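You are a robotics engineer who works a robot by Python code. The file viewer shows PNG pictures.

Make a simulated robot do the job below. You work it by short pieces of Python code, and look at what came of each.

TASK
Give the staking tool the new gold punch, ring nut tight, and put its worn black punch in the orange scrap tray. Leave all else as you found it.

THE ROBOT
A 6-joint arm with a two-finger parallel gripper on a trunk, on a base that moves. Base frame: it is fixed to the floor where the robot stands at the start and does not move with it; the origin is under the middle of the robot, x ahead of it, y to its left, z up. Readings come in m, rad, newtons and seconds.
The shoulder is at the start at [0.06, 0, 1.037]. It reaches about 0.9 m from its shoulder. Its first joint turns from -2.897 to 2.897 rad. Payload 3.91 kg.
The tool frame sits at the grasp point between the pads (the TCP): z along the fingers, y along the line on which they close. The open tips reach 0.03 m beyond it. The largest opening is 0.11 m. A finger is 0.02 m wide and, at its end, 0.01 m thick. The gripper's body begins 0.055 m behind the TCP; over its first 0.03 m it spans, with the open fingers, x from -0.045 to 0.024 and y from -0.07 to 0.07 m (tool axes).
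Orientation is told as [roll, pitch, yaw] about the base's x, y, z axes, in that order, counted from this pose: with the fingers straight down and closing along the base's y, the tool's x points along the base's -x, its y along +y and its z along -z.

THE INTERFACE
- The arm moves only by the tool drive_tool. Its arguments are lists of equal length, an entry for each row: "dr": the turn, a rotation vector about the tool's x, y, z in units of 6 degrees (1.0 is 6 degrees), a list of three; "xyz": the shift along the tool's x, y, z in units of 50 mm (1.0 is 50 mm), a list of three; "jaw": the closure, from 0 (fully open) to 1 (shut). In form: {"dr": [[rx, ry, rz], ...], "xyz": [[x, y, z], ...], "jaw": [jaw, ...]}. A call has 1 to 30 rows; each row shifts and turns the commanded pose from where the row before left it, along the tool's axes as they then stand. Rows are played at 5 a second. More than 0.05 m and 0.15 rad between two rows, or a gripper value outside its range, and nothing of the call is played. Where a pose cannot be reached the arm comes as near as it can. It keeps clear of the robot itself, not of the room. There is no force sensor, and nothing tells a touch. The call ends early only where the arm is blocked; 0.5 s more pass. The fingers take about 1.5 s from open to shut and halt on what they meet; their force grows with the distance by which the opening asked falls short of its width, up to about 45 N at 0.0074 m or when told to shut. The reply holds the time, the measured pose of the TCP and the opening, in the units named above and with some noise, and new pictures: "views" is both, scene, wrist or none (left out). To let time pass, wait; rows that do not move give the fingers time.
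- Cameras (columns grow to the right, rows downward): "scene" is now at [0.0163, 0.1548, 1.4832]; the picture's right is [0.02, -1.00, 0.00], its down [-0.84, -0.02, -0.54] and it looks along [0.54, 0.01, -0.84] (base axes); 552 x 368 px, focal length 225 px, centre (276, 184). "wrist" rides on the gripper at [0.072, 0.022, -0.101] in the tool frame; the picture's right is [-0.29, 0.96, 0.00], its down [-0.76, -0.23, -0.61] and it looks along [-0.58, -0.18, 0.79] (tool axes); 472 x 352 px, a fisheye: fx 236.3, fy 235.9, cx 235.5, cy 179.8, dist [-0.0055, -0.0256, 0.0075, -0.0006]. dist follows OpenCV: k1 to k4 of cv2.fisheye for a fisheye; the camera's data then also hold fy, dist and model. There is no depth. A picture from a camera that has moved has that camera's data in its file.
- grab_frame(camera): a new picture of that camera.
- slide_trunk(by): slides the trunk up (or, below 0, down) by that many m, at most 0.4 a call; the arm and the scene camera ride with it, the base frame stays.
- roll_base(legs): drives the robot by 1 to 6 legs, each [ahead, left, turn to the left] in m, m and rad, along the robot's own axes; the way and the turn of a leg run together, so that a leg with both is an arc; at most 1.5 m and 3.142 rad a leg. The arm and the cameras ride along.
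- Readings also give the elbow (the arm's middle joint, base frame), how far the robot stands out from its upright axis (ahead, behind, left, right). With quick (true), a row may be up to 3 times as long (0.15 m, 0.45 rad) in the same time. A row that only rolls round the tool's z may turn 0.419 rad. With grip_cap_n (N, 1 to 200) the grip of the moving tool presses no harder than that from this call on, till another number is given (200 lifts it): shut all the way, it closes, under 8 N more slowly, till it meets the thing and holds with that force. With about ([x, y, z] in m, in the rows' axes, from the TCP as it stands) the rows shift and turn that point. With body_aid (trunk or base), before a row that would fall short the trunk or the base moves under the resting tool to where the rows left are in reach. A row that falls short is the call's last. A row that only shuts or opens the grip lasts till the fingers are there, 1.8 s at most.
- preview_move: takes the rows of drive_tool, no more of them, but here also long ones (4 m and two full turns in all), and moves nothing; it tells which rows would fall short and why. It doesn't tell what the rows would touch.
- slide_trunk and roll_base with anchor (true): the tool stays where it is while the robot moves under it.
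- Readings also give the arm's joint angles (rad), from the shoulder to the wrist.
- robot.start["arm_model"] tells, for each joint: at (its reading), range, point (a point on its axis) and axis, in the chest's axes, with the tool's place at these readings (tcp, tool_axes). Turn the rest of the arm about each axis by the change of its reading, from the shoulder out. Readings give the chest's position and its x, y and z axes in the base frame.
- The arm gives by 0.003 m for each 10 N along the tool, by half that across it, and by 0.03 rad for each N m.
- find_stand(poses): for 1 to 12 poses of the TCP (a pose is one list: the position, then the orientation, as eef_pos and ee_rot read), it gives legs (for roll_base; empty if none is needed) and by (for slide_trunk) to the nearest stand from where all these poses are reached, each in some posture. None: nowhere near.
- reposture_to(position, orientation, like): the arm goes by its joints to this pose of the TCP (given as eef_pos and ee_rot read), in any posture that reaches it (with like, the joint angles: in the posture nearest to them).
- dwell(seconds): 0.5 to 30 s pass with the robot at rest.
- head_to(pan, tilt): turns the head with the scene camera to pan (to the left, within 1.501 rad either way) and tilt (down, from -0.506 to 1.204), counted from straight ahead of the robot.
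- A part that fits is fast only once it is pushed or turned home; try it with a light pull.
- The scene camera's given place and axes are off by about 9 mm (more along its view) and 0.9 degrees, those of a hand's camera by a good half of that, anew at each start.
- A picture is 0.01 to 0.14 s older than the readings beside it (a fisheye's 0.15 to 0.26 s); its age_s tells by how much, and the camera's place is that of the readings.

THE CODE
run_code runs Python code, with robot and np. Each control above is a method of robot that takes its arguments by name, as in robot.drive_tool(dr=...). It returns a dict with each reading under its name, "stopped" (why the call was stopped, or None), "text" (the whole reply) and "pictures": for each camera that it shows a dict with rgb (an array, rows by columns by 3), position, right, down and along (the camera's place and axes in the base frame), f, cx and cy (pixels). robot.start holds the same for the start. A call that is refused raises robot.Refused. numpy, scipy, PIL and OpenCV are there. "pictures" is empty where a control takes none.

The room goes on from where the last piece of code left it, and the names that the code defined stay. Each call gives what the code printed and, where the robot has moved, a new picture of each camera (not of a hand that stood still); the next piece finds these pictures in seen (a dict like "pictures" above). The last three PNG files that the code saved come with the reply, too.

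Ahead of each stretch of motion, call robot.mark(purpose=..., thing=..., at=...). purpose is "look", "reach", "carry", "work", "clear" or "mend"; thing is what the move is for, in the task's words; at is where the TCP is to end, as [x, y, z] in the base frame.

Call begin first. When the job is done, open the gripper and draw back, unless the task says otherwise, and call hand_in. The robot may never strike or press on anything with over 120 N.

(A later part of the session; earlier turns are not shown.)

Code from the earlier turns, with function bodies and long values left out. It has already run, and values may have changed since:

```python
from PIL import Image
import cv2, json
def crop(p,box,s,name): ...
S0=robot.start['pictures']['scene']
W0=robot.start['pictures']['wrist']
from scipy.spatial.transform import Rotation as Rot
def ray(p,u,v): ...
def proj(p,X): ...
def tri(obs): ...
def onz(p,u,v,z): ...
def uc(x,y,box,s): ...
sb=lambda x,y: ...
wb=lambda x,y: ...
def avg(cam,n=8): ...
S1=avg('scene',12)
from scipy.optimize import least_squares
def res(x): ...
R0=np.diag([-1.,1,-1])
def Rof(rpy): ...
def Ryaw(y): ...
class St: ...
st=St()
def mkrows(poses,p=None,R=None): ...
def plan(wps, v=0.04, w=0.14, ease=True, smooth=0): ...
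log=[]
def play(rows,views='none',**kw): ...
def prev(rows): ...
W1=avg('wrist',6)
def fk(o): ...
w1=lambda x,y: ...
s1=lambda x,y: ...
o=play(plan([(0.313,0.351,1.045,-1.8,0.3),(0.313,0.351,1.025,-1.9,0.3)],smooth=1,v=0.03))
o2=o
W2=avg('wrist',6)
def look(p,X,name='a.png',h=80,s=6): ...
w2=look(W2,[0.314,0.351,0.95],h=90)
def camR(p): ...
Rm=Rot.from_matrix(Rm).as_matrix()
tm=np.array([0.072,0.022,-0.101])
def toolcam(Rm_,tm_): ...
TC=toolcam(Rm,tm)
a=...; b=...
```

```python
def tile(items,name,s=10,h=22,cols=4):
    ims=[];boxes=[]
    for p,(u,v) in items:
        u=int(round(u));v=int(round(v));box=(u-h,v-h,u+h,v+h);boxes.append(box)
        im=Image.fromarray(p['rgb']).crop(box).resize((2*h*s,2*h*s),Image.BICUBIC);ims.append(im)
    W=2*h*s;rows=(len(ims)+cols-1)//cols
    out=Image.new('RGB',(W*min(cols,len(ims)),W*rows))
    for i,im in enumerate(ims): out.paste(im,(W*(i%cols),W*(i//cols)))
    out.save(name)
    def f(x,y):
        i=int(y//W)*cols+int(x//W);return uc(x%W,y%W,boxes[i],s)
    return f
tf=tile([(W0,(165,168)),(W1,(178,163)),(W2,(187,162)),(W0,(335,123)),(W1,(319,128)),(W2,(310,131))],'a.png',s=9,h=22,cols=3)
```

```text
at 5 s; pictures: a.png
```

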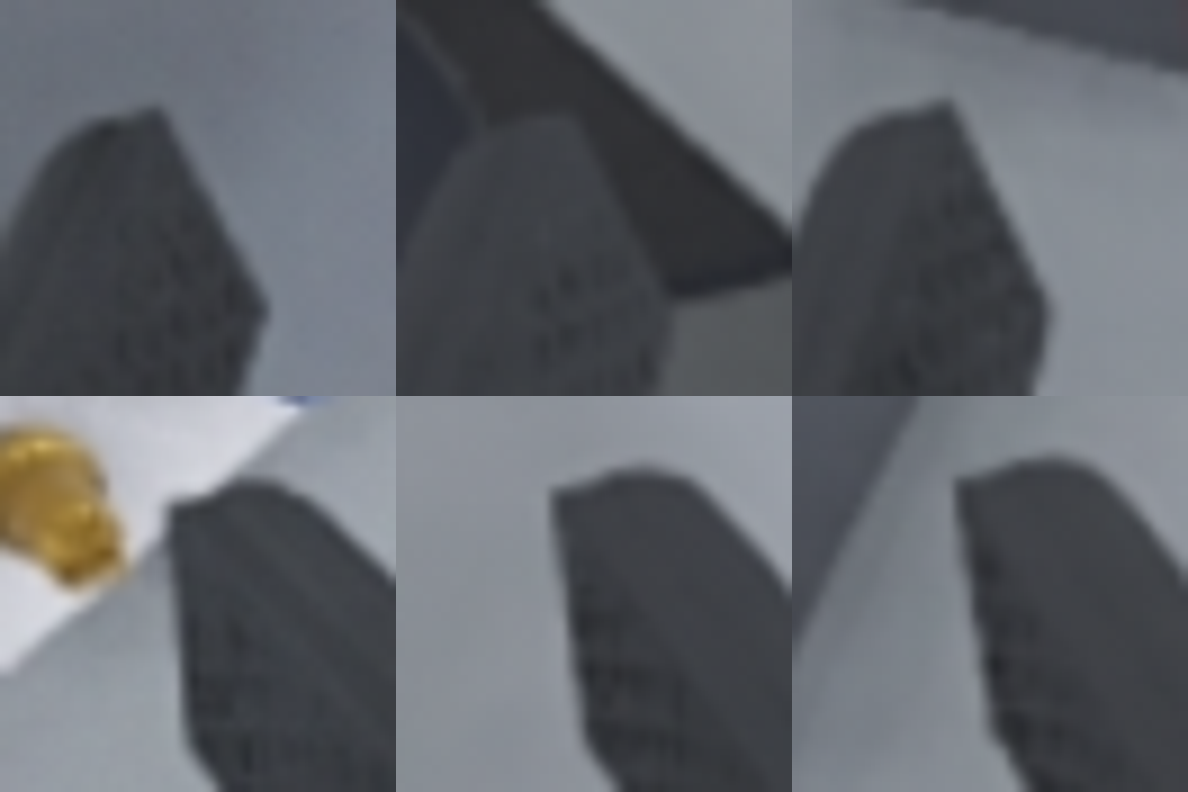

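```python
fing=[(0.1103,[tf(160,104),tf(269,310),tf(166,507),tf(188,745)]),
      (0.0880,[tf(574,113),tf(674,312),tf(551,490),tf(584,738)]),
      (0.0771,[tf(949,98),tf(1051,310),tf(953,481),tf(991,730)])]
for op,pts in fing:
    X=np.array([onz(TC,*q,0.03) for q in pts]);print(op,X[:,:2].ravel(),X[2:,1].mean()-X[:2,1].mean())
views={}  # name -> (pic, tcp, R)
def addview(n,p):
    R=camR(p)@Rm.T; views[n]=(p,p['position']-R@tm,R)
addview('W0',W0);addview('W1',W1);addview('W2',W2)
obs=[('W0','FR',wb(661,123)),('W0','BR',wb(721,243)),('W0','c1',wb(424,294)),('W0','c2',wb(347,187)),('W0','c3',wb(75,436)),('W0','c4',wb(165,527)),('W0','hole',wb(341,283)),
 ('W1','FL',w1(269,465)),('W1','FR',w1(627,832)),('W1','BR',w1(958,587)),('W1','nut',w1(609,502)),('W1','hole',(289,211)),
 ('W2','FL',w2(208,567)),('W2','FR',w2(729,714)),('W2','BR',w2(904,336)),('W2','BL',w2(321,143)),('W2','nut',w2(548,607)),
 ('S','FL',s1(318,668)),('S','FR',s1(755,413)),('S','BR',s1(580,152)),('S','BL',s1(158,384)),('S','nut',s1(385,252)),
 ('S','c1',sb(818,250)),('S','c2',sb(893,350)),('S','c3',sb(1192,188)),('S','c4',sb(1108,98)),('S','hole',sb(912,268))]
PT={'FR':[0.312,0.29,0.911],'BR':[0.372,0.335,0.911],'FL':[0.257,0.367,0.911],'BL':[0.316,0.412,0.911],'nut':[0.3147,0.351,0.968],'c1':[0.3835,0.1311,0.91],'c2':[0.3345,0.1,0.91],'c3':[0.4163,-0.0346,0.91],'c4':[0.4669,-0.0032,0.91],'hole':[0.3745,0.0905,0.91]}
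def mkcam(base,pos,R):
    p=dict(base);p['position']=pos;p['right'],p['down'],p['along']=R.T;return p
CAL={}
def BA(verbose=True,sp=0.0007):
    names=sorted({o_[1] for o_ in obs});vn=list(views)
    def unpack(x):
        Rm_=Rm@Rot.from_rotvec(x[0:3]).as_matrix();tm_=tm+x[3:6]
        cams={'S':mkcam(S0,S0['position']+x[9:12],camR(S0)@Rot.from_rotvec(x[6:9]).as_matrix())}
        k=14
        for n in vn:
            p,t,R=views[n];R=Rot.from_rotvec(x[k+3:k+6]).as_matrix()@R;cams[n]=mkcam(p,t+x[k:k+3]+R@tm_,R@Rm_);k+=6
        P={n:x[k+3*i:k+3*i+3] for i,n in enumerate(names)}
        return Rm_,tm_,cams,P
    def res(x):
        Rm_,tm_,cams,P=unpack(x);r=[x[0:3]/0.008,x[3:6]/0.004,x[6:9]/0.012,x[9:12]/0.008,[x[12]/0.0015,(x[13]-0.01)/0.001]]
        k=14
        for n in vn: r+= [x[k:k+3]/sp,x[k+3:k+6]/0.0012];k+=6
        tc=toolcam(Rm_,tm_)
        for op,pts in fing:
            h=op/2+x[12];w=x[13]
            r.append((proj(tc,[[w,-h,.03],[-w,-h,.03],[w,h,.03],[-w,h,.03]])-np.array(pts)).ravel()/0.4)
        for v,n,uv in obs: r.append((proj(cams[v],P[n])[0]-uv)/0.35)
        return np.concatenate([np.ravel(a) for a in r])
    x0=np.r_[np.zeros(13),0.01,np.zeros(6*len(vn)),np.ravel([PT[n] for n in names])]
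    s=least_squares(res,x0,x_scale=0.001,loss='soft_l1',f_scale=2)
    Rm_,tm_,cams,P=unpack(s.x);CAL.update(Rm=Rm_,tm=tm_,cams=cams,P=P);PT.update(P)
    sd=np.sqrt(np.diag(np.linalg.inv(s.jac.T@s.jac)))
    if verbose:
        print('cost',s.cost,len(s.fun),'mount',s.x[:6],'sd',sd[:6],'scene',s.x[6:12],'pad',s.x[12:14])
        for i,n in enumerate(vn): print(n,views[n][1],s.x[14+6*i:20+6*i])
        for i,n in enumerate(names): print(n,P[n],sd[14+6*len(vn)+3*i:][:3])
        rr=s.fun[-2*len(obs):].reshape(-1,2)*.35
        print([(o_[0],o_[1],r.round(1).tolist()) for o_,r in zip(obs,rr) if np.abs(r).max()>0.6])
BA()
print(np.mean([PT[k] for k in ('FL','FR','BL','BR')],0))
```

```text
0.1103 [ 0.009  -0.0501 -0.0112 -0.0505  0.0087  0.0643 -0.0106  0.0643] 0.11460703908530909
0.088 [ 0.0086 -0.0387 -0.0104 -0.0388  0.0091  0.0528 -0.011   0.0528] 0.09157367104470437
0.0771 [ 0.0091 -0.0336 -0.0108 -0.0337  0.009   0.0474 -0.0112  0.0473] 0.08097082050995538
cost 12.68150509586102 110 mount [ 0.0105 -0.0035 -0.0028 -0.0013 -0.0069  0.0006] sd [0.0047 0.0041 0.0019 0.0011 0.0007 0.0011] scene [ 0.0022  0.0079 -0.0018 -0.0018  0.0009  0.0012] pad [0.0015 0.0097]
W0 [ 0.3431 -0.1019  1.1588] [ 0.     -0.      0.0002  0.     -0.0001  0.0005]
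W1 [0.3126 0.2743 1.0638] [-0.0005  0.0005 -0.0004  0.0004  0.0003 -0.0005]
W2 [0.3162 0.3566 1.022 ] [ 0.0004 -0.0005  0.0003 -0.0002 -0.0001  0.0001]
BL [0.309  0.4129 0.9017] [0.0008 0.001  0.0027]
BR [0.3661 0.3346 0.9024] [0.0006 0.0008 0.0022]
FL [0.2469 0.3678 0.9024] [0.001  0.0009 0.002 ]
FR [0.3041 0.2895 0.9024] [0.0007 0.0009 0.0019]
c1 [0.3834 0.1257 0.9011] [0.0012 0.0015 0.0029]
c2 [0.3337 0.0942 0.9007] [0.0011 0.0014 0.0028]
c3 [ 0.4149 -0.041   0.9069] [0.002  0.0012 0.0047]
c4 [ 0.466  -0.0098  0.9044] [0.0024 0.0013 0.0046]
hole [0.3745 0.0847 0.9011] [0.0009 0.0011 0.002 ]
nut [0.3069 0.351  0.9614] [0.0006 0.0008 0.0016]
[]
[0.3065 0.3512 0.9022]
at 5 s; pictures: none, as the robot has not moved
```

```python
def cal(p):
    if p.get('model')!='fisheye': 
        d=CAL['cams']['S'];return mkcam(p,p['position']+d['position']-S0['position'],camR(p)@camR(S0).T@camR(d))
    R=camR(p)@Rm.T;t=p['position']-R@tm
    return mkcam(p,t+R@CAL['tm'],R@CAL['Rm'])
def circ(c,r,z,n=72):
    a=np.linspace(0,2*np.pi,n);return np.stack([c[0]+r*np.cos(a),c[1]+r*np.sin(a),np.full(n,z)],1)
def over(p,X,curves,name='a.png',h=60,s=8,gain=1.0,dots=True):
    u,v=proj(p,X)[0].astype(int);box=(u-h,v-h,u+h,v+h)
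    rgb=np.clip(255*(p['rgb']/255.)**(1/gain),0,255).astype(np.uint8)
    im=np.array(Image.fromarray(rgb).crop(box).resize((2*h*s,2*h*s),Image.BICUBIC))
    cols=[(0,255,0),(0,255,255),(255,255,0),(255,0,255),(80,120,255),(255,255,255)]
    for i,c in enumerate(curves):
        q=(proj(p,c)-box[:2]+.5)*s-.5
        for a in q: cv2.circle(im,(int(round(a[0])),int(round(a[1]))),1,cols[i%6],-1)
    Image.fromarray(im).save(name);print(name,'box',[int(b) for b in box],'s',s)
    return lambda x,y:uc(x,y,box,s)
C=np.array([0.3068,0.3511])
c2=CAL['cams']['W2']
over(c2,[*C,0.95],[circ(C,0.022,0.9614),circ(C,0.022,0.9414),circ(C,0.008,0.9614),circ(C,0.008,0.982),circ(C,0.02,0.9005)],h=50,s=10,gain=1.5)
cs=cal(S1)
over(cs,[*C,0.94],[circ(C,0.022,0.9614,36),circ(C,0.022,0.9414,36),circ(C,0.008,0.982,18),circ(C,0.02,0.9005,36)],'b.png',h=25,s=20,gain=1.5)
```

```text
a.png box [187, 82, 287, 182] s 10
b.png box [179, 174, 229, 224] s 20
at 5 s; pictures: a.png, b.png
```

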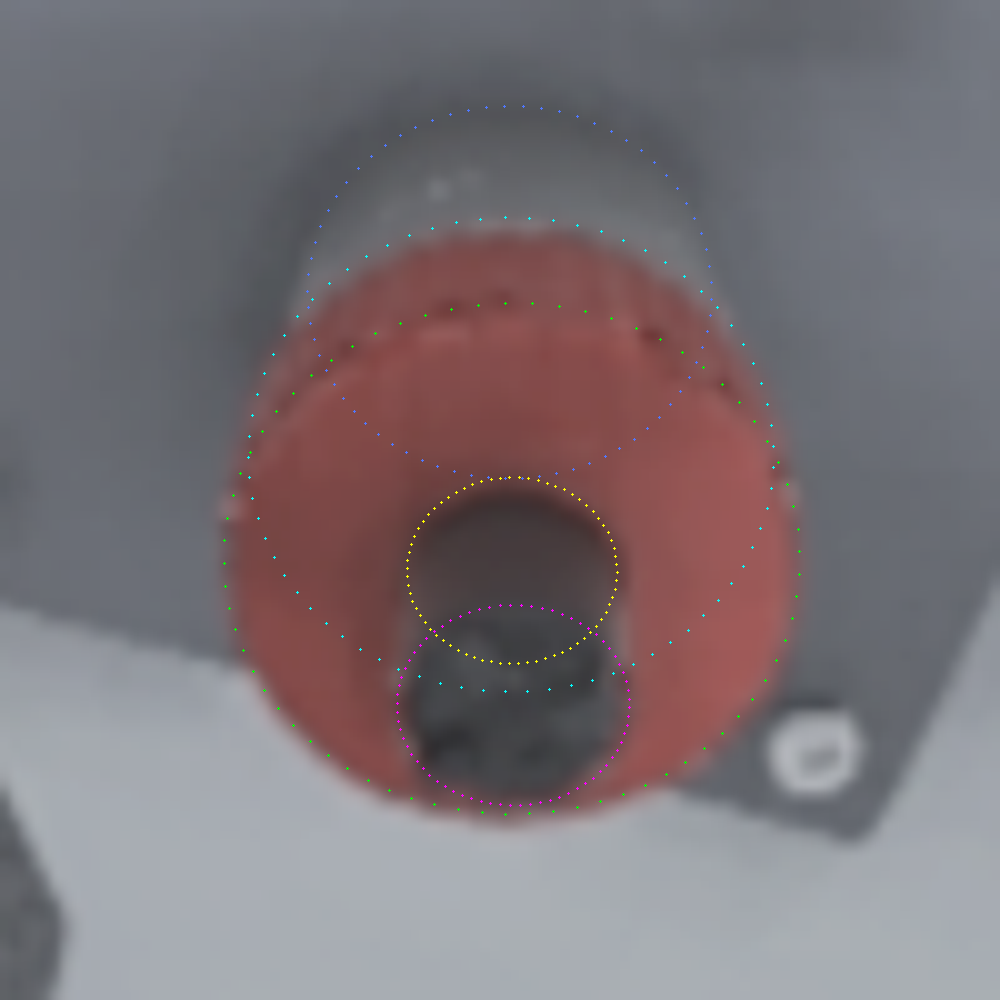

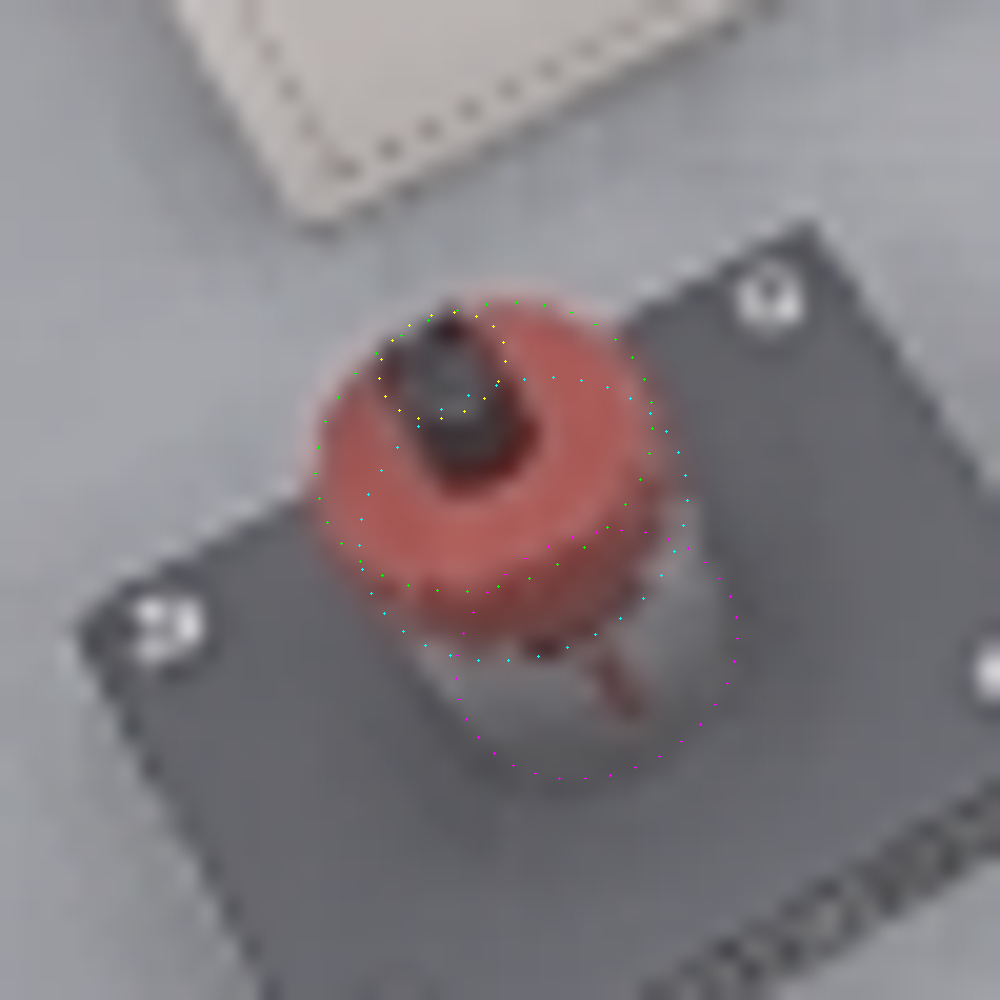

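```python
robot.mark(purpose='reach',thing='ring nut',at=[0.306,0.3518,0.9755])
o=play(plan([(0.306,0.3518,1.005,-1.9,0.38),(0.306,0.3518,0.9755,-1.9,0.45)],v=0.018,smooth=1))
W3=avg('wrist',6);addview('W3',W3);print(views['W3'][1],fk(o)[0])
c3=cal(W3)
w3=over(c3,[*C,0.95],[circ(C,0.022,0.9614),circ(C,0.022,0.9434),circ(C,0.008,0.9614),circ(C,0.008,0.982),circ(C,0.02,0.9005),[PT[k] for k in ('FL','FR','BL','BR')]],h=100,s=6,gain=1.5)
```

```text
t 6.7 cmd [0.306  0.3518 0.9755] -1.9 meas [0.3076, 0.3499, 0.9782] [0.0, -0.005, -1.899] open 0.0603 j7 2.857 stopped None
[0.3084 0.3498 0.9774] [0.3067 0.349  0.9781]
a.png box [142, 48, 342, 248] s 6
at 7 s; pictures: scene, wrist, a.png
```

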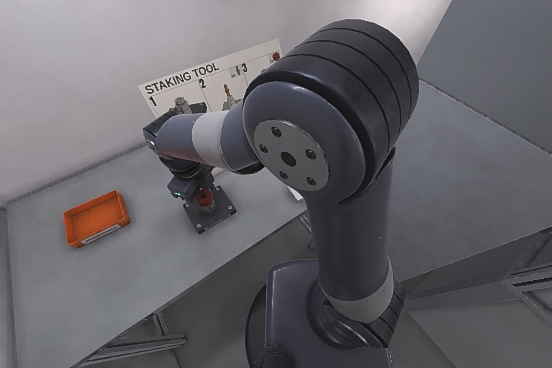

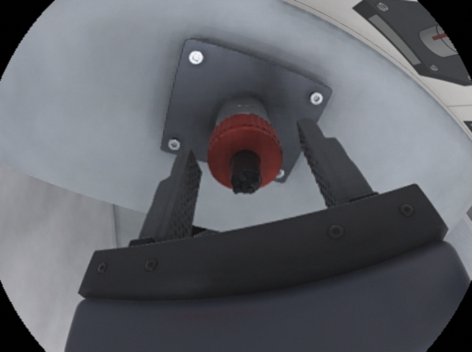

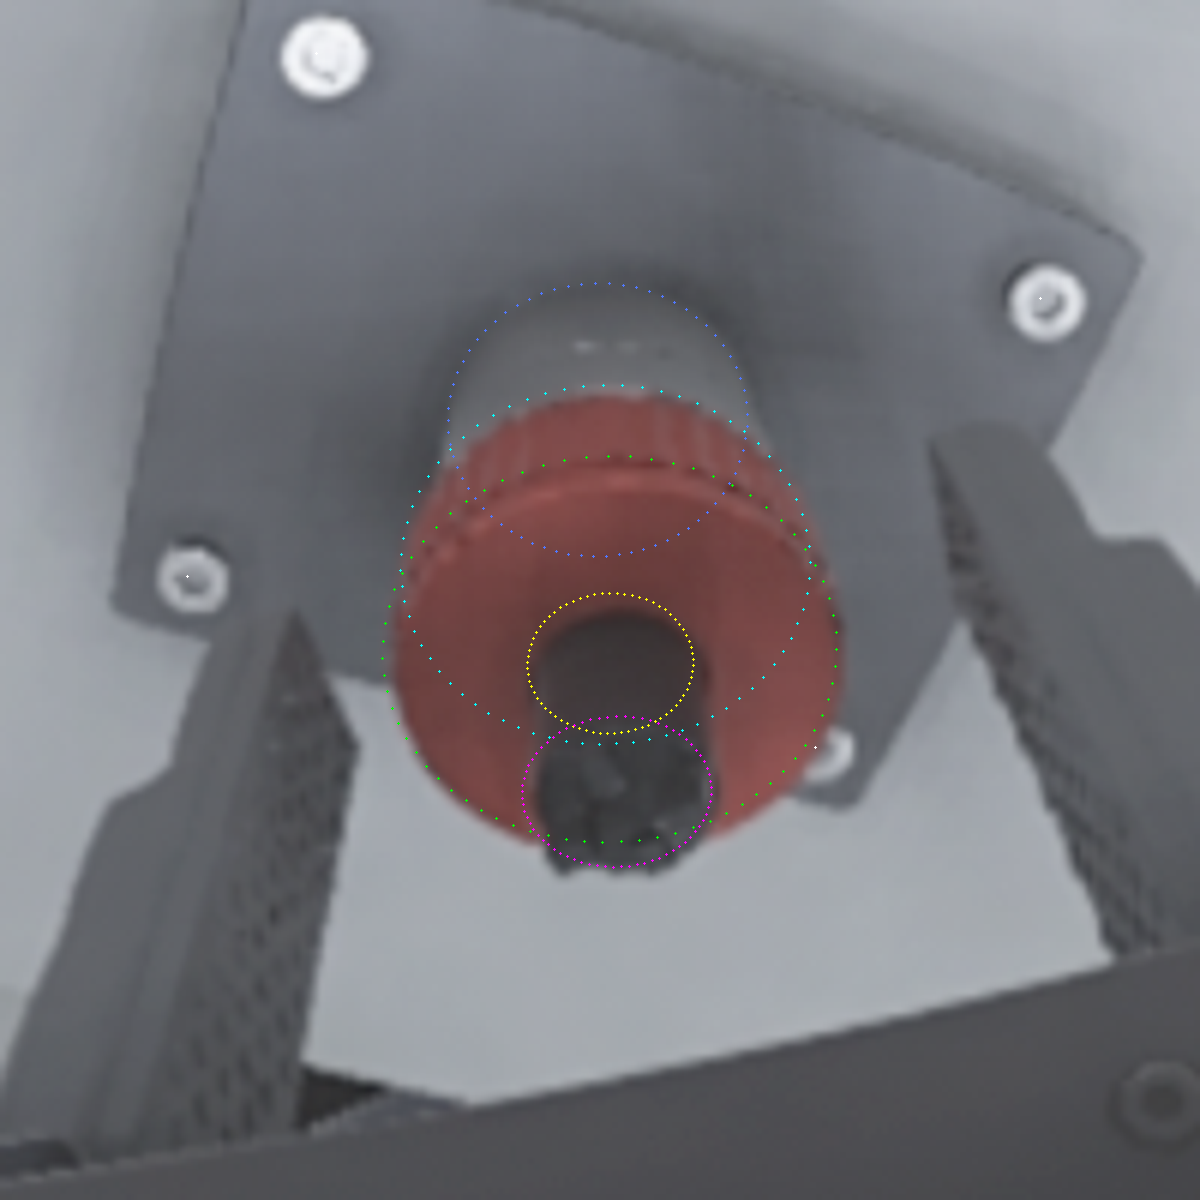

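```python
o=robot.dwell(seconds=0.5);print(o['eef_pos'],o['ee_rot'],fk(o)[0])
W3b=avg('wrist',6);addview('W3b',W3b);print(views['W3b'][1],Rot.from_matrix(views['W3b'][2]@R0.T).as_euler('xyz'))
def blob(p,uv,r=9):
    u,v=int(round(uv[0])),int(round(uv[1]));g=p['rgb'][v-r:v+r+1,u-r:u+r+1].astype(float).mean(2)
    big=cv2.resize(g,None,fx=8,fy=8,interpolation=cv2.INTER_CUBIC)
    bg=np.median(np.r_[g[0],g[-1],g[:,0],g[:,-1]]);th=bg+0.4*(np.percentile(big,97)-bg)
    cs_,_=cv2.findContours((big>th).astype(np.uint8),cv2.RETR_EXTERNAL,cv2.CHAIN_APPROX_NONE)
    c=max(cs_,key=cv2.contourArea);(x,y),ax,_=cv2.fitEllipse(cv2.convexHull(c))
    return np.array([u-r+(x+.5)/8-.5,v-r+(y+.5)/8-.5])
for k in ('FL','BL','BR'):
    q=proj(cal(W3b),PT[k])[0];print(k,q,blob(W3,q,11),blob(W3b,q,11))
```

```text
[0.3076, 0.35, 0.9784] [0.0, -0.005, -1.899] [0.3067 0.349  0.9781]
[0.3085 0.3498 0.9776] [ 0.0021 -0.0067 -1.9007]
FL [172.7893 143.5612] [173.6133 144.2304] [173.5601 144.2877]
BL [194.3786  56.3832] [195.4791  56.9551] [195.3544  56.9289]
BR [314.8186  97.2285] [316.2307  98.0704] [315.8809  97.8817]
at 7 s; pictures: scene, wrist
```

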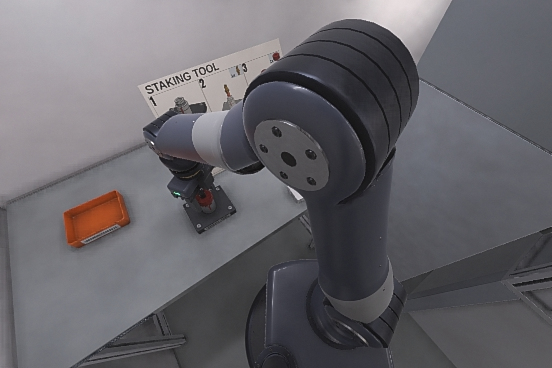

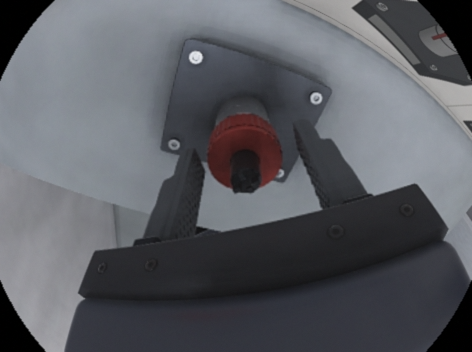

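```python
print(o['opening'])
del views['W3']
obs=[x for x in obs if not (x[0] in('W1','W2') and x[1] in('FL','FR','BL','BR'))]
for vn,p,ks in [('W1',W1,('FL','FR','BR')),('W2',W2,('FL','FR','BL','BR')),('W3b',W3b,('FL','BL','BR'))]:
    for k in ks:
        q=proj(cal(p),PT[k])[0];obs.append((vn,k,blob(p,q,11 if vn=='W3b' else 8)))
BA()
C=np.mean([PT[k] for k in ('FL','FR','BL','BR')],0)[:2];print(C)
c3=CAL['cams']['W3b']
def tcp_of(c): 
    R=camR(c)@CAL['Rm'].T;return c['position']-R@CAL['tm'],R
t,R=tcp_of(c3);print(t,R.T@(np.r_[C,0.953]-t))
h=o['opening']/2
tips=[t+R@np.array([a,b,.03]) for a in(-.01,.01) for b in (-h,h,-h-.0015,h+.0015)]
w3=over(c3,[*C,0.95],[circ(C,0.022,0.961),circ(C,0.022,0.944),circ(C,0.008,0.962),circ(C,0.008,0.983),circ(C,0.02,0.9005),tips],h=75,s=8,gain=1.5)
```

```text
0.0603
cost 12.97653114314208 122 mount [ 0.0096 -0.0023 -0.0023 -0.0012 -0.0071  0.0009] sd [0.0044 0.0037 0.0018 0.001  0.0006 0.0011] scene [ 0.0035  0.0078 -0.0021 -0.0018  0.0007  0.0005] pad [0.0014 0.0097]
W0 [ 0.3431 -0.1019  1.1588] [ 0.      0.      0.0002  0.0001 -0.0001  0.0005]
W1 [0.3126 0.2743 1.0638] [-0.0004  0.0003 -0.0003  0.0003  0.0003 -0.0006]
W2 [0.3162 0.3566 1.022 ] [ 0.0006 -0.0008  0.0002 -0.0002 -0.0002  0.0001]
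W3b [0.3085 0.3498 0.9776] [-0.0002  0.0004 -0.0001  0.0001  0.      0.    ]
BL [0.3091 0.4124 0.9021] [0.0007 0.0008 0.0025]
BR [0.3662 0.3343 0.9032] [0.0005 0.0007 0.0018]
FL [0.2471 0.3673 0.9029] [0.0009 0.0008 0.0017]
FR [0.3043 0.2891 0.9031] [0.0006 0.0008 0.0017]
c1 [0.3835 0.1256 0.9017] [0.0012 0.0015 0.0028]
c2 [0.334  0.0942 0.9012] [0.001  0.0014 0.0027]
c3 [ 0.415  -0.0408  0.9075] [0.002  0.0011 0.0046]
c4 [ 0.466  -0.0096  0.9051] [0.0024 0.0013 0.0045]
hole [0.3747 0.0847 0.9017] [0.0008 0.001  0.0019]
nut [0.3071 0.3507 0.9614] [0.0005 0.0007 0.0015]
[]
[0.3067 0.3508]
[0.3082 0.3502 0.9776] [ 0.0003 -0.0017  0.0246]
a.png box [168, 74, 318, 224] s 8
at 7 s; pictures: a.png
```

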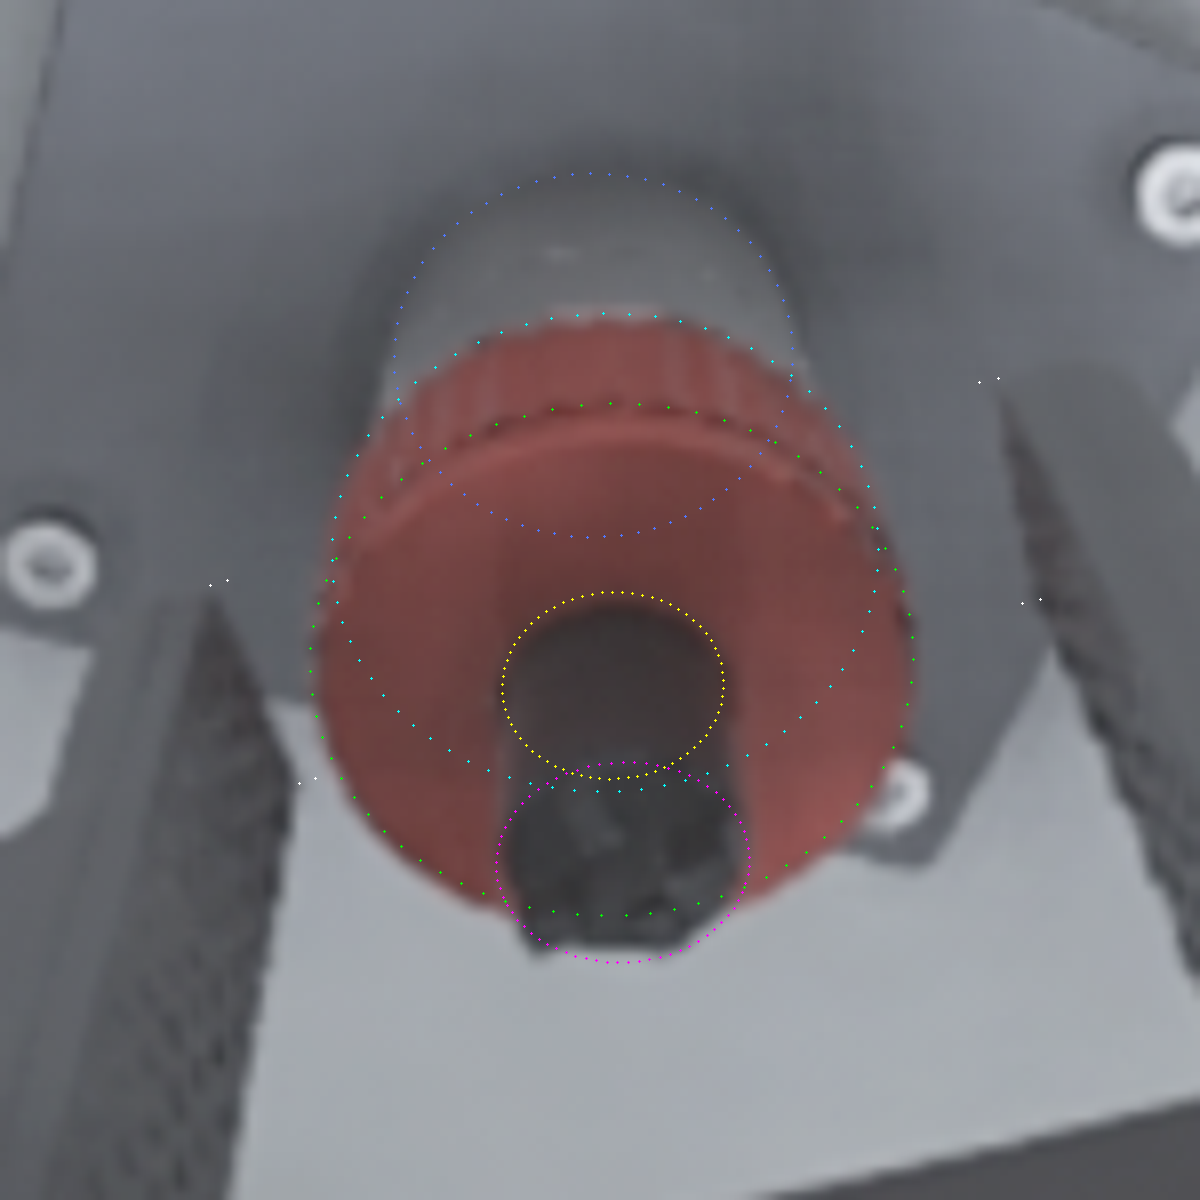

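```python
robot.mark(purpose='work',thing='ring nut',at=[0.3065,0.3511,0.976])
def snap(n=4):
    p=avg('wrist',n);R=camR(p)@Rm.T;t=p['position']-R@tm
    print('tcp(cam)',t,Rot.from_matrix(R@R0.T).as_euler('xyz'));return p
o=play(np.array([[0.3065,0.3511,0.9755,-1.9,0.5],[0.3065,0.3511,0.9755,-1.9,1.0]]))
W4=snap()
o=play(plan([(0.3065,0.3511,0.976,-0.35,1.0)]))
W5=snap()
def two(ps,name='a.png',box=(160,70,330,220),s=4,gain=1.5):
    ims=[Image.fromarray(np.clip(255*(p['rgb']/255.)**(1/gain),0,255).astype(np.uint8)).crop(box) for p in ps]
    ims=[i.resize((i.width*s,i.height*s),Image.BICUBIC) for i in ims]
    out=Image.new('RGB',(sum(i.width for i in ims),ims[0].height))
    for k,i in enumerate(ims): out.paste(i,(k*i.width,0))
    out.save(name)
two([W4,W5])
```

```text
t 8.6 cmd [0.3065 0.3511 0.9755] -1.9 meas [0.3047, 0.3507, 0.9777] [-0.005, -0.003, -1.896] open 0.0425 j7 2.852 stopped None
tcp(cam) [0.3057 0.3497 0.9775] [-0.0035 -0.0038 -1.8992]
t 11.6 cmd [0.3065 0.3511 0.976 ] -0.35 meas [0.3053, 0.3507, 0.9778] [-0.004, -0.002, -0.354] open 0.0425 j7 1.312 stopped None
tcp(cam) [0.307  0.351  0.9778] [-0.0041 -0.001  -0.3555]
at 12 s; pictures: scene, wrist, a.png
```

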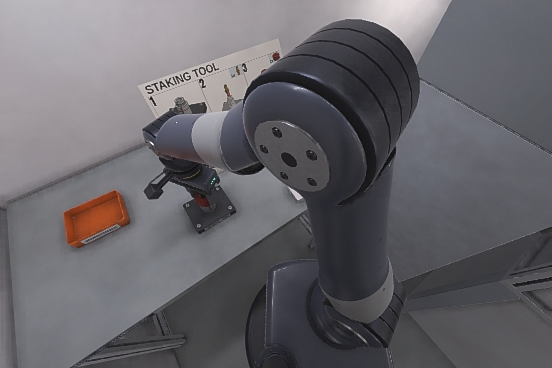

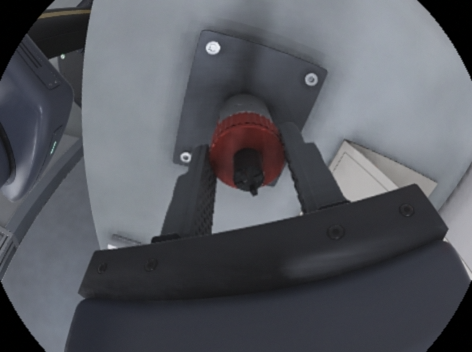

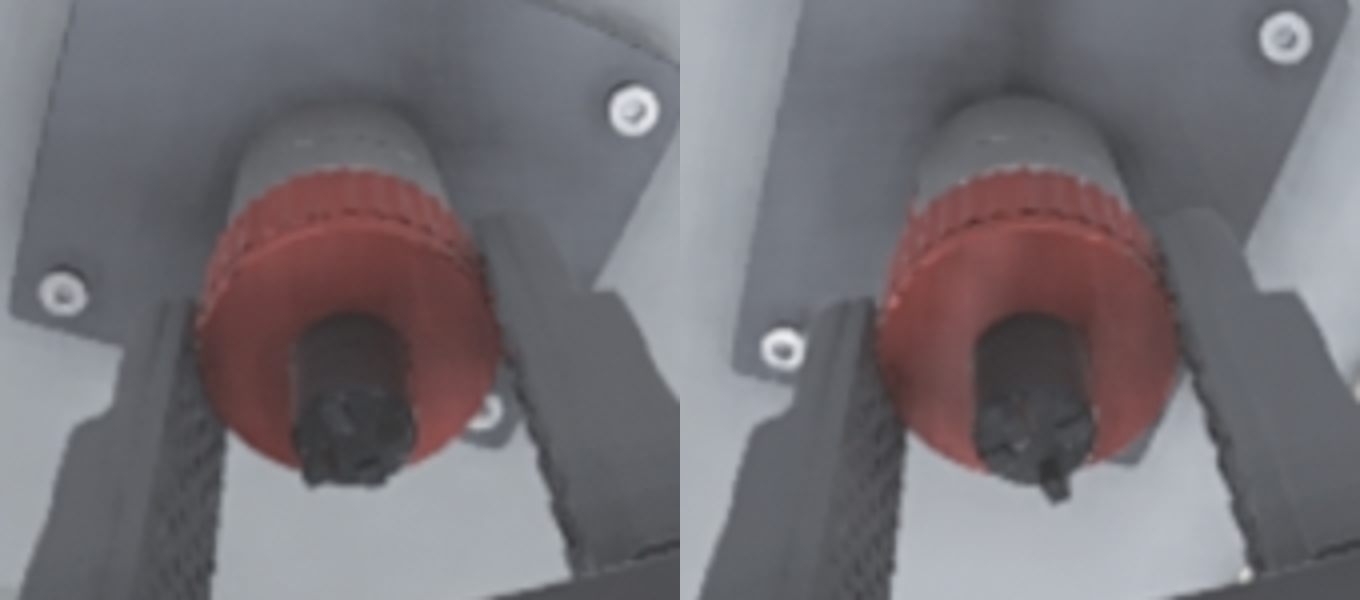

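```python
o=play(plan([(0.3065,0.3511,0.9795,1.25,1.0)]))
W6=snap()
two([W5,W6])
w6=look(W6,[*C,0.95],'b.png',h=70,s=7)
```

```text
t 14.7 cmd [0.3065 0.3511 0.9795] 1.25 meas [0.3061, 0.3515, 0.9781] [-0.002, -0.006, 1.253] open 0.0425 j7 -0.295 stopped None
tcp(cam) [0.308  0.3517 0.9785] [-0.0026 -0.0046  1.2526]
box (np.int64(166), np.int64(77), np.int64(306), np.int64(217)) s 7
at 15 s; pictures: scene, wrist, a.png, b.png
```

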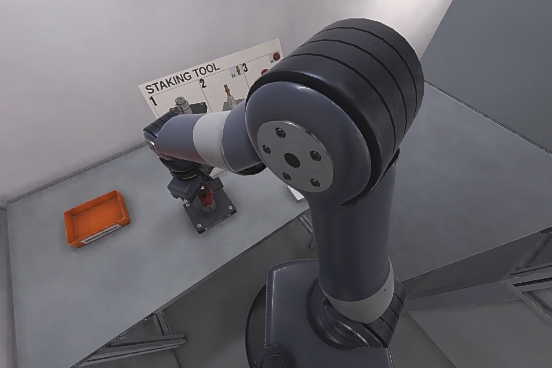

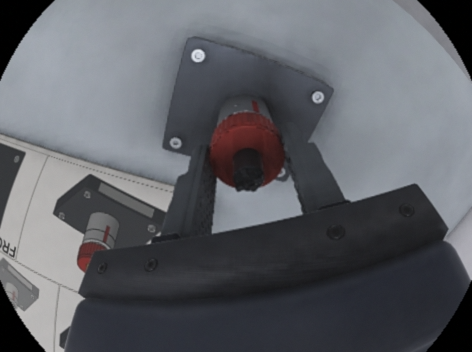

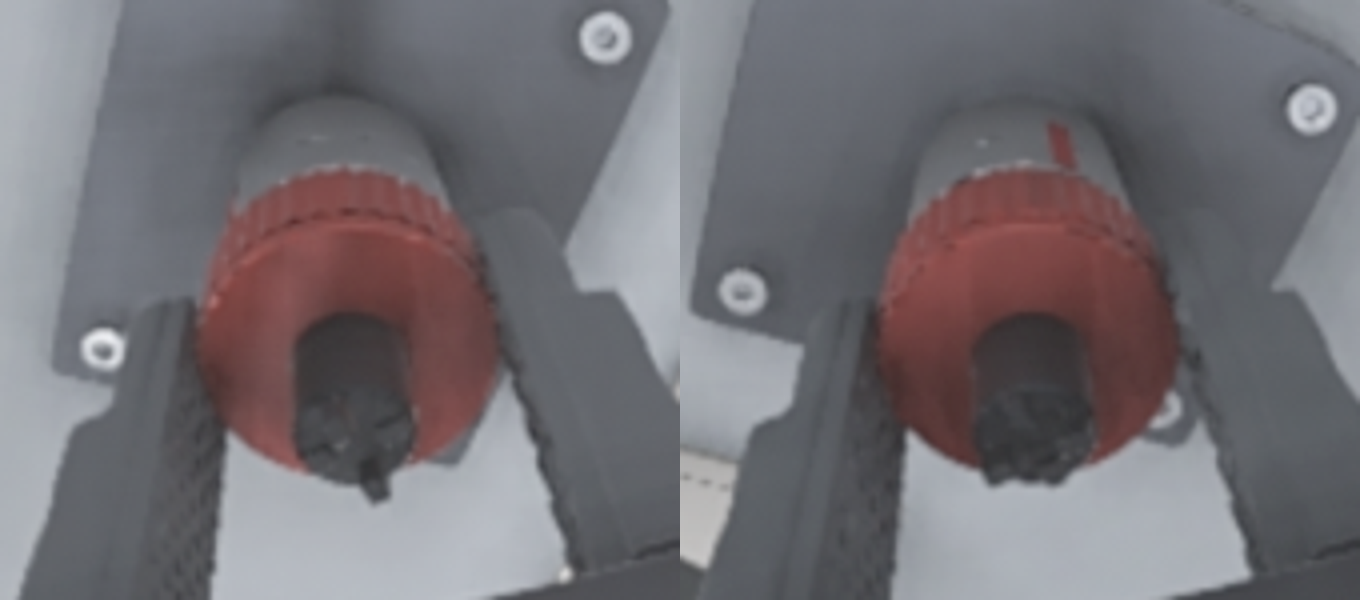

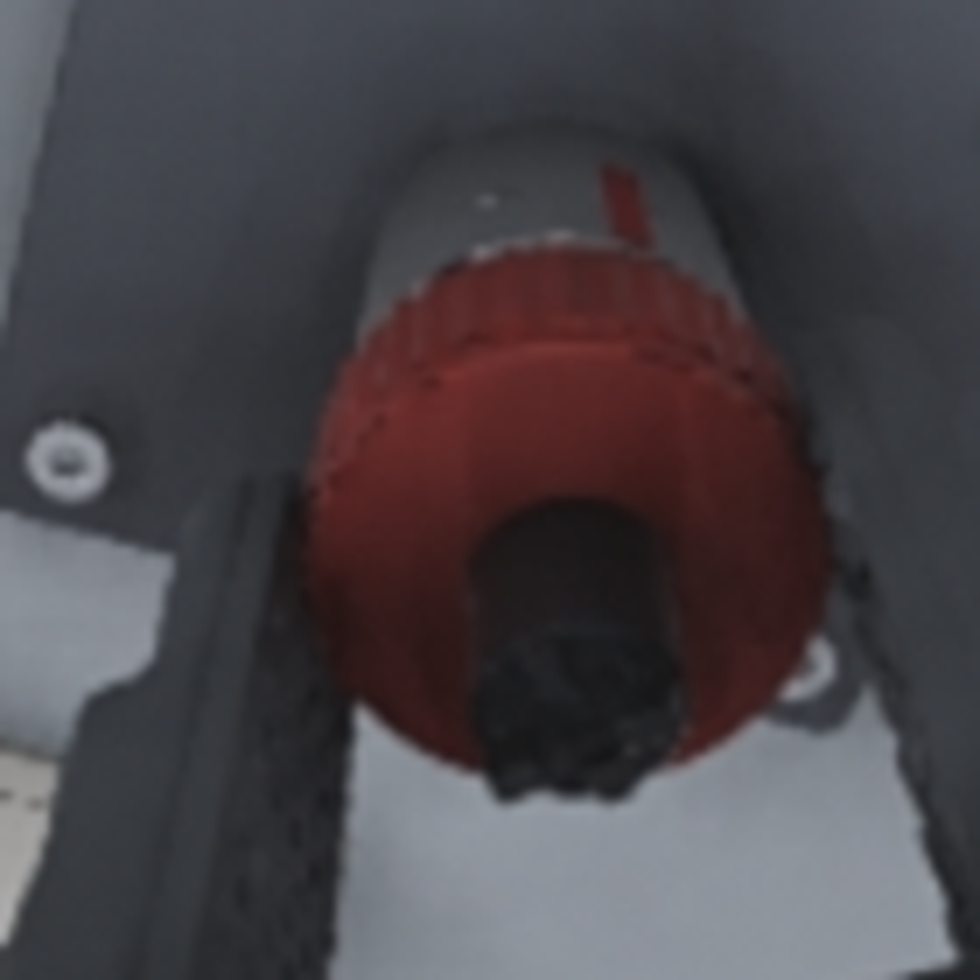

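```python
o=play(plan([(0.3065,0.3511,0.9825,3.85,1.0)]))
W7=snap()
two([W6,W7])
```

```text
t 19.0 cmd [0.3065 0.3511 0.9825] 3.85 meas [0.3052, 0.3506, 0.98] [-0.001, -0.001, -2.434] open 0.0423 j7 -2.894 stopped None
tcp(cam) [0.3068 0.3516 0.9792] [-0.0018 -0.0029 -2.4328]
at 19 s; pictures: scene, wrist, a.png
```

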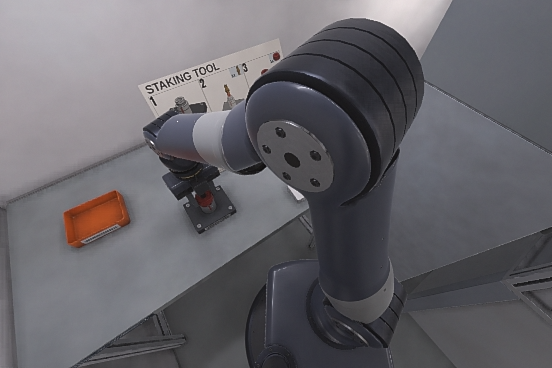

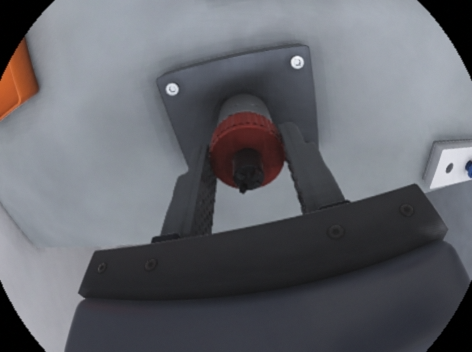

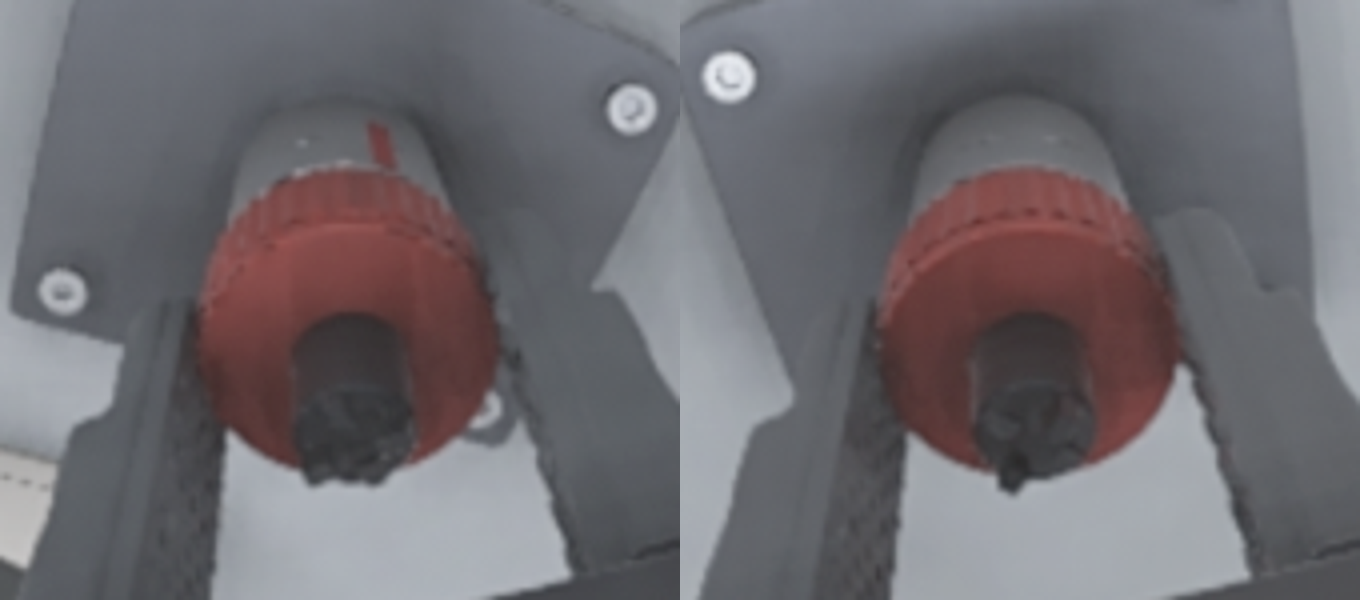

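```python
o=play(plan([(0.3065,0.3511,0.987,3.85,1.0)],v=0.003,ease=False))
W8=snap()
two([W7,W8])
```

```text
t 19.6 cmd [0.3065 0.3511 0.987 ] 3.85 meas [0.3053, 0.3506, 0.9802] [-0.005, -0.01, -2.431] open 0.0423 j7 -2.901 stopped None
tcp(cam) [0.3058 0.3502 0.98  ] [-0.0019 -0.007  -2.4314]
at 20 s; pictures: scene, wrist, a.png
```

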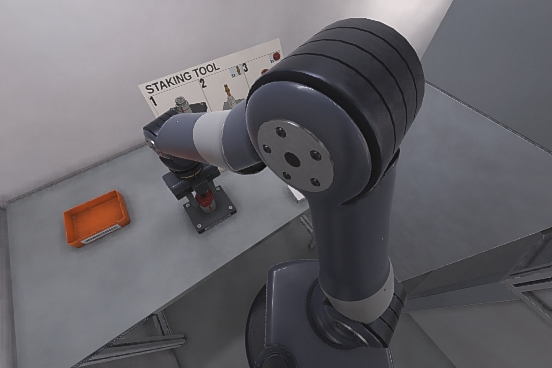

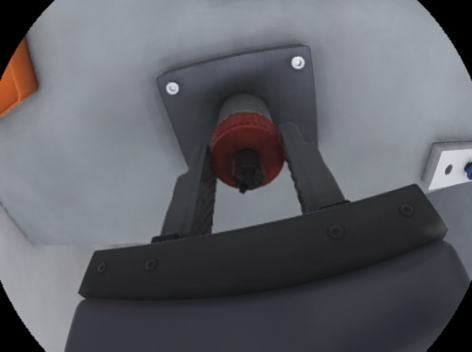

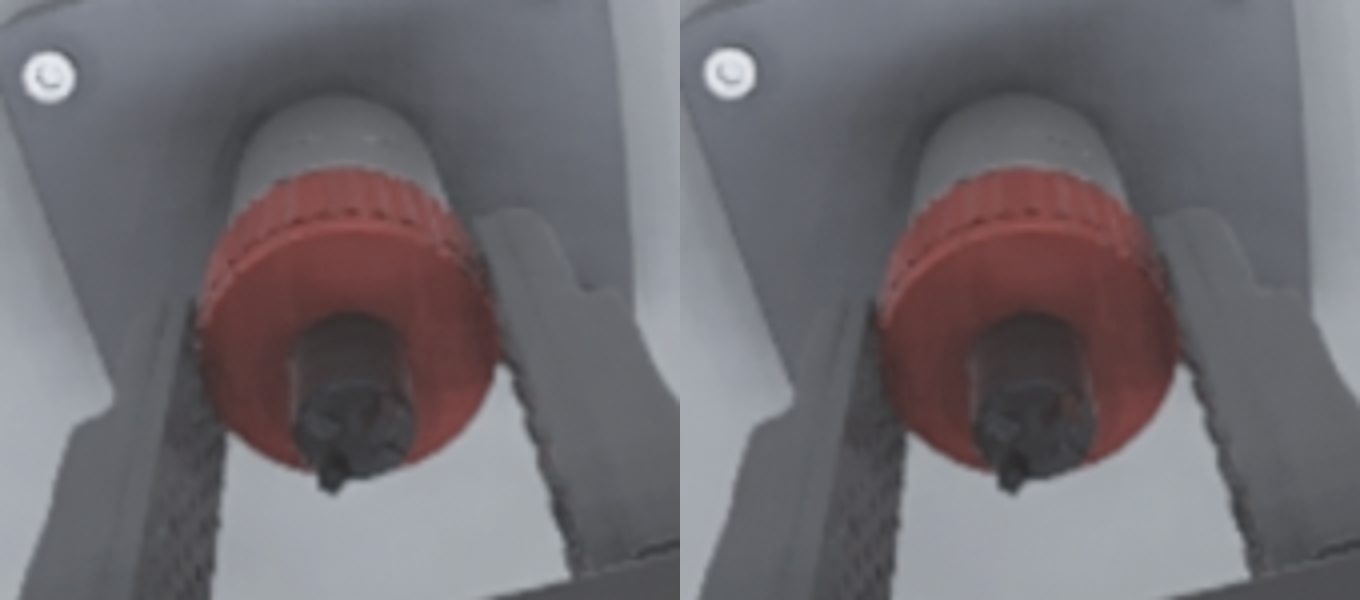

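```python
X0,Y0=0.3065,0.3511
robot.mark(purpose='work',thing='ring nut',at=[X0,Y0,0.979])
o=play(np.array([[X0,Y0,0.979,3.85,1.0],[X0,Y0,0.979,3.85,0.45]]))
o=play(plan([(X0,Y0,0.979,-1.9,0.45)],w=0.41))
W9=snap()
o=play(np.array([[X0,Y0,0.979,-1.9,1.0]]))
W10=snap()
o=play(plan([(X0,Y0,0.984,0.0,1.0)]))
W11=snap()
two([W9,W10,W11],s=3)
```

```text
t 20.4 cmd [0.3065 0.3511 0.979 ] 3.85 meas [0.3076, 0.3492, 0.9797] [0.002, -0.003, -2.43] open 0.0605 j7 -2.899 stopped None
t 24.4 cmd [0.3065 0.3511 0.979 ] -1.9 meas [0.307, 0.3503, 0.9815] [-0.002, 0.001, -1.899] open 0.0605 j7 2.852 stopped None
tcp(cam) [0.3086 0.3494 0.9817] [ 0.0001  0.0033 -1.8994]
t 25.5 cmd [0.3065 0.3511 0.979 ] -1.9 meas [0.3057, 0.3499, 0.9814] [-0.003, -0.005, -1.899] open 0.0424 j7 2.854 stopped None
tcp(cam) [0.307  0.35   0.9816] [-0.0039 -0.0031 -1.8994]
t 28.9 cmd [0.3065 0.3511 0.984 ] 0.0 meas [0.3054, 0.3516, 0.982] [-0.001, 0.007, 0.006] open 0.0421 j7 0.946 stopped None
tcp(cam) [0.3079 0.3516 0.9818] [-0.0019  0.0089  0.0057]
at 29 s; pictures: scene, wrist, a.png
```

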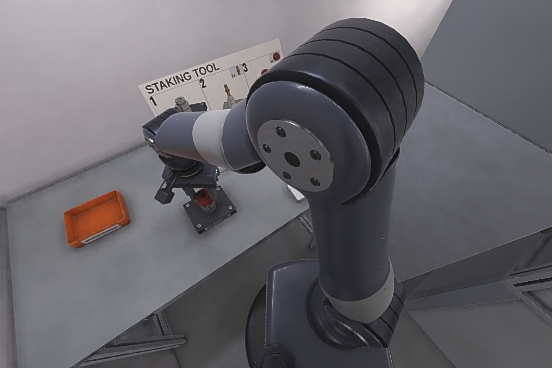

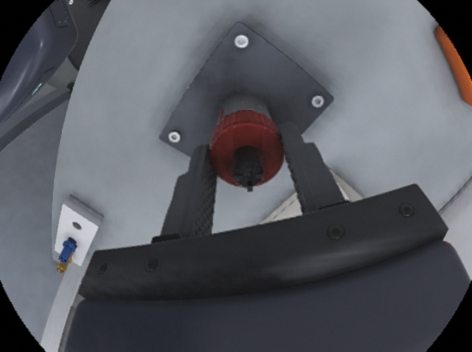

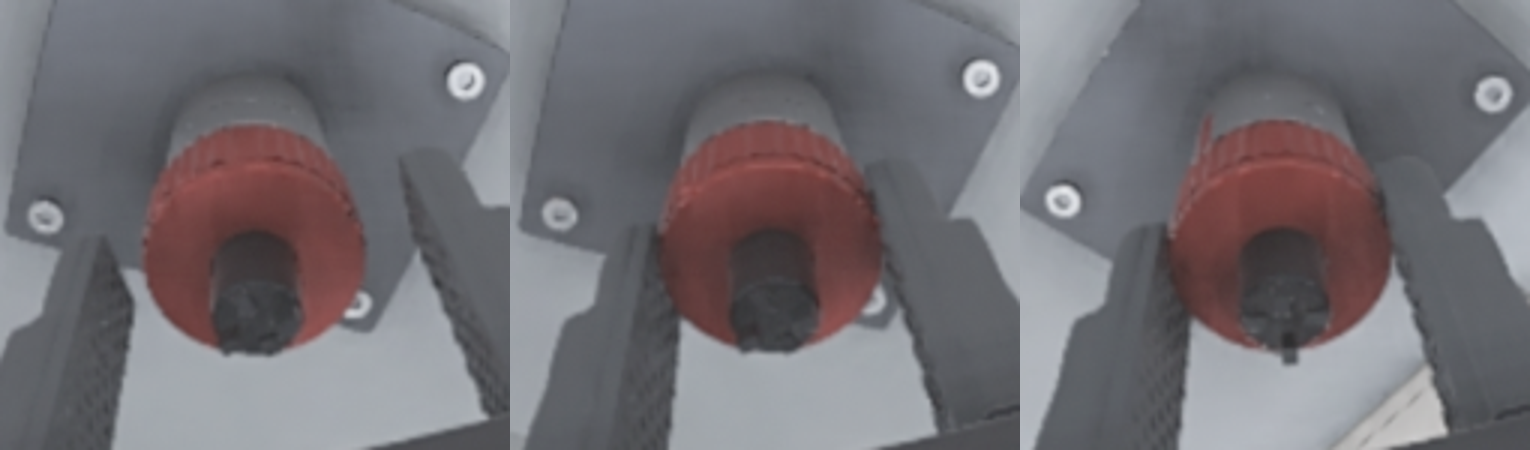

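```python
o=play(plan([(X0,Y0,0.987,0.4,1.0),(X0,Y0,0.988,1.95,1.0)]))
W12=snap()
if o['eef_pos'][2]<0.985:
    o=play(plan([(X0,Y0,0.989,3.85,1.0)]))
W13=snap()
two([W12,W13])
```

```text
t 32.2 cmd [0.3065 0.3511 0.988 ] 1.95 meas [0.3048, 0.3524, 0.9842] [0.002, -0.008, 1.953] open 0.0414 j7 -1.004 stopped None
tcp(cam) [0.3074 0.3522 0.9845] [ 0.0046 -0.0071  1.9516]
t 35.6 cmd [0.3065 0.3511 0.989 ] 3.85 meas [0.3055, 0.3494, 0.986] [-0.002, -0.008, -2.427] open 0.0414 j7 -2.901 stopped None
tcp(cam) [0.3053 0.3506 0.9849] [-0.0002 -0.0087 -2.4279]
at 36 s; pictures: scene, wrist, a.png
```

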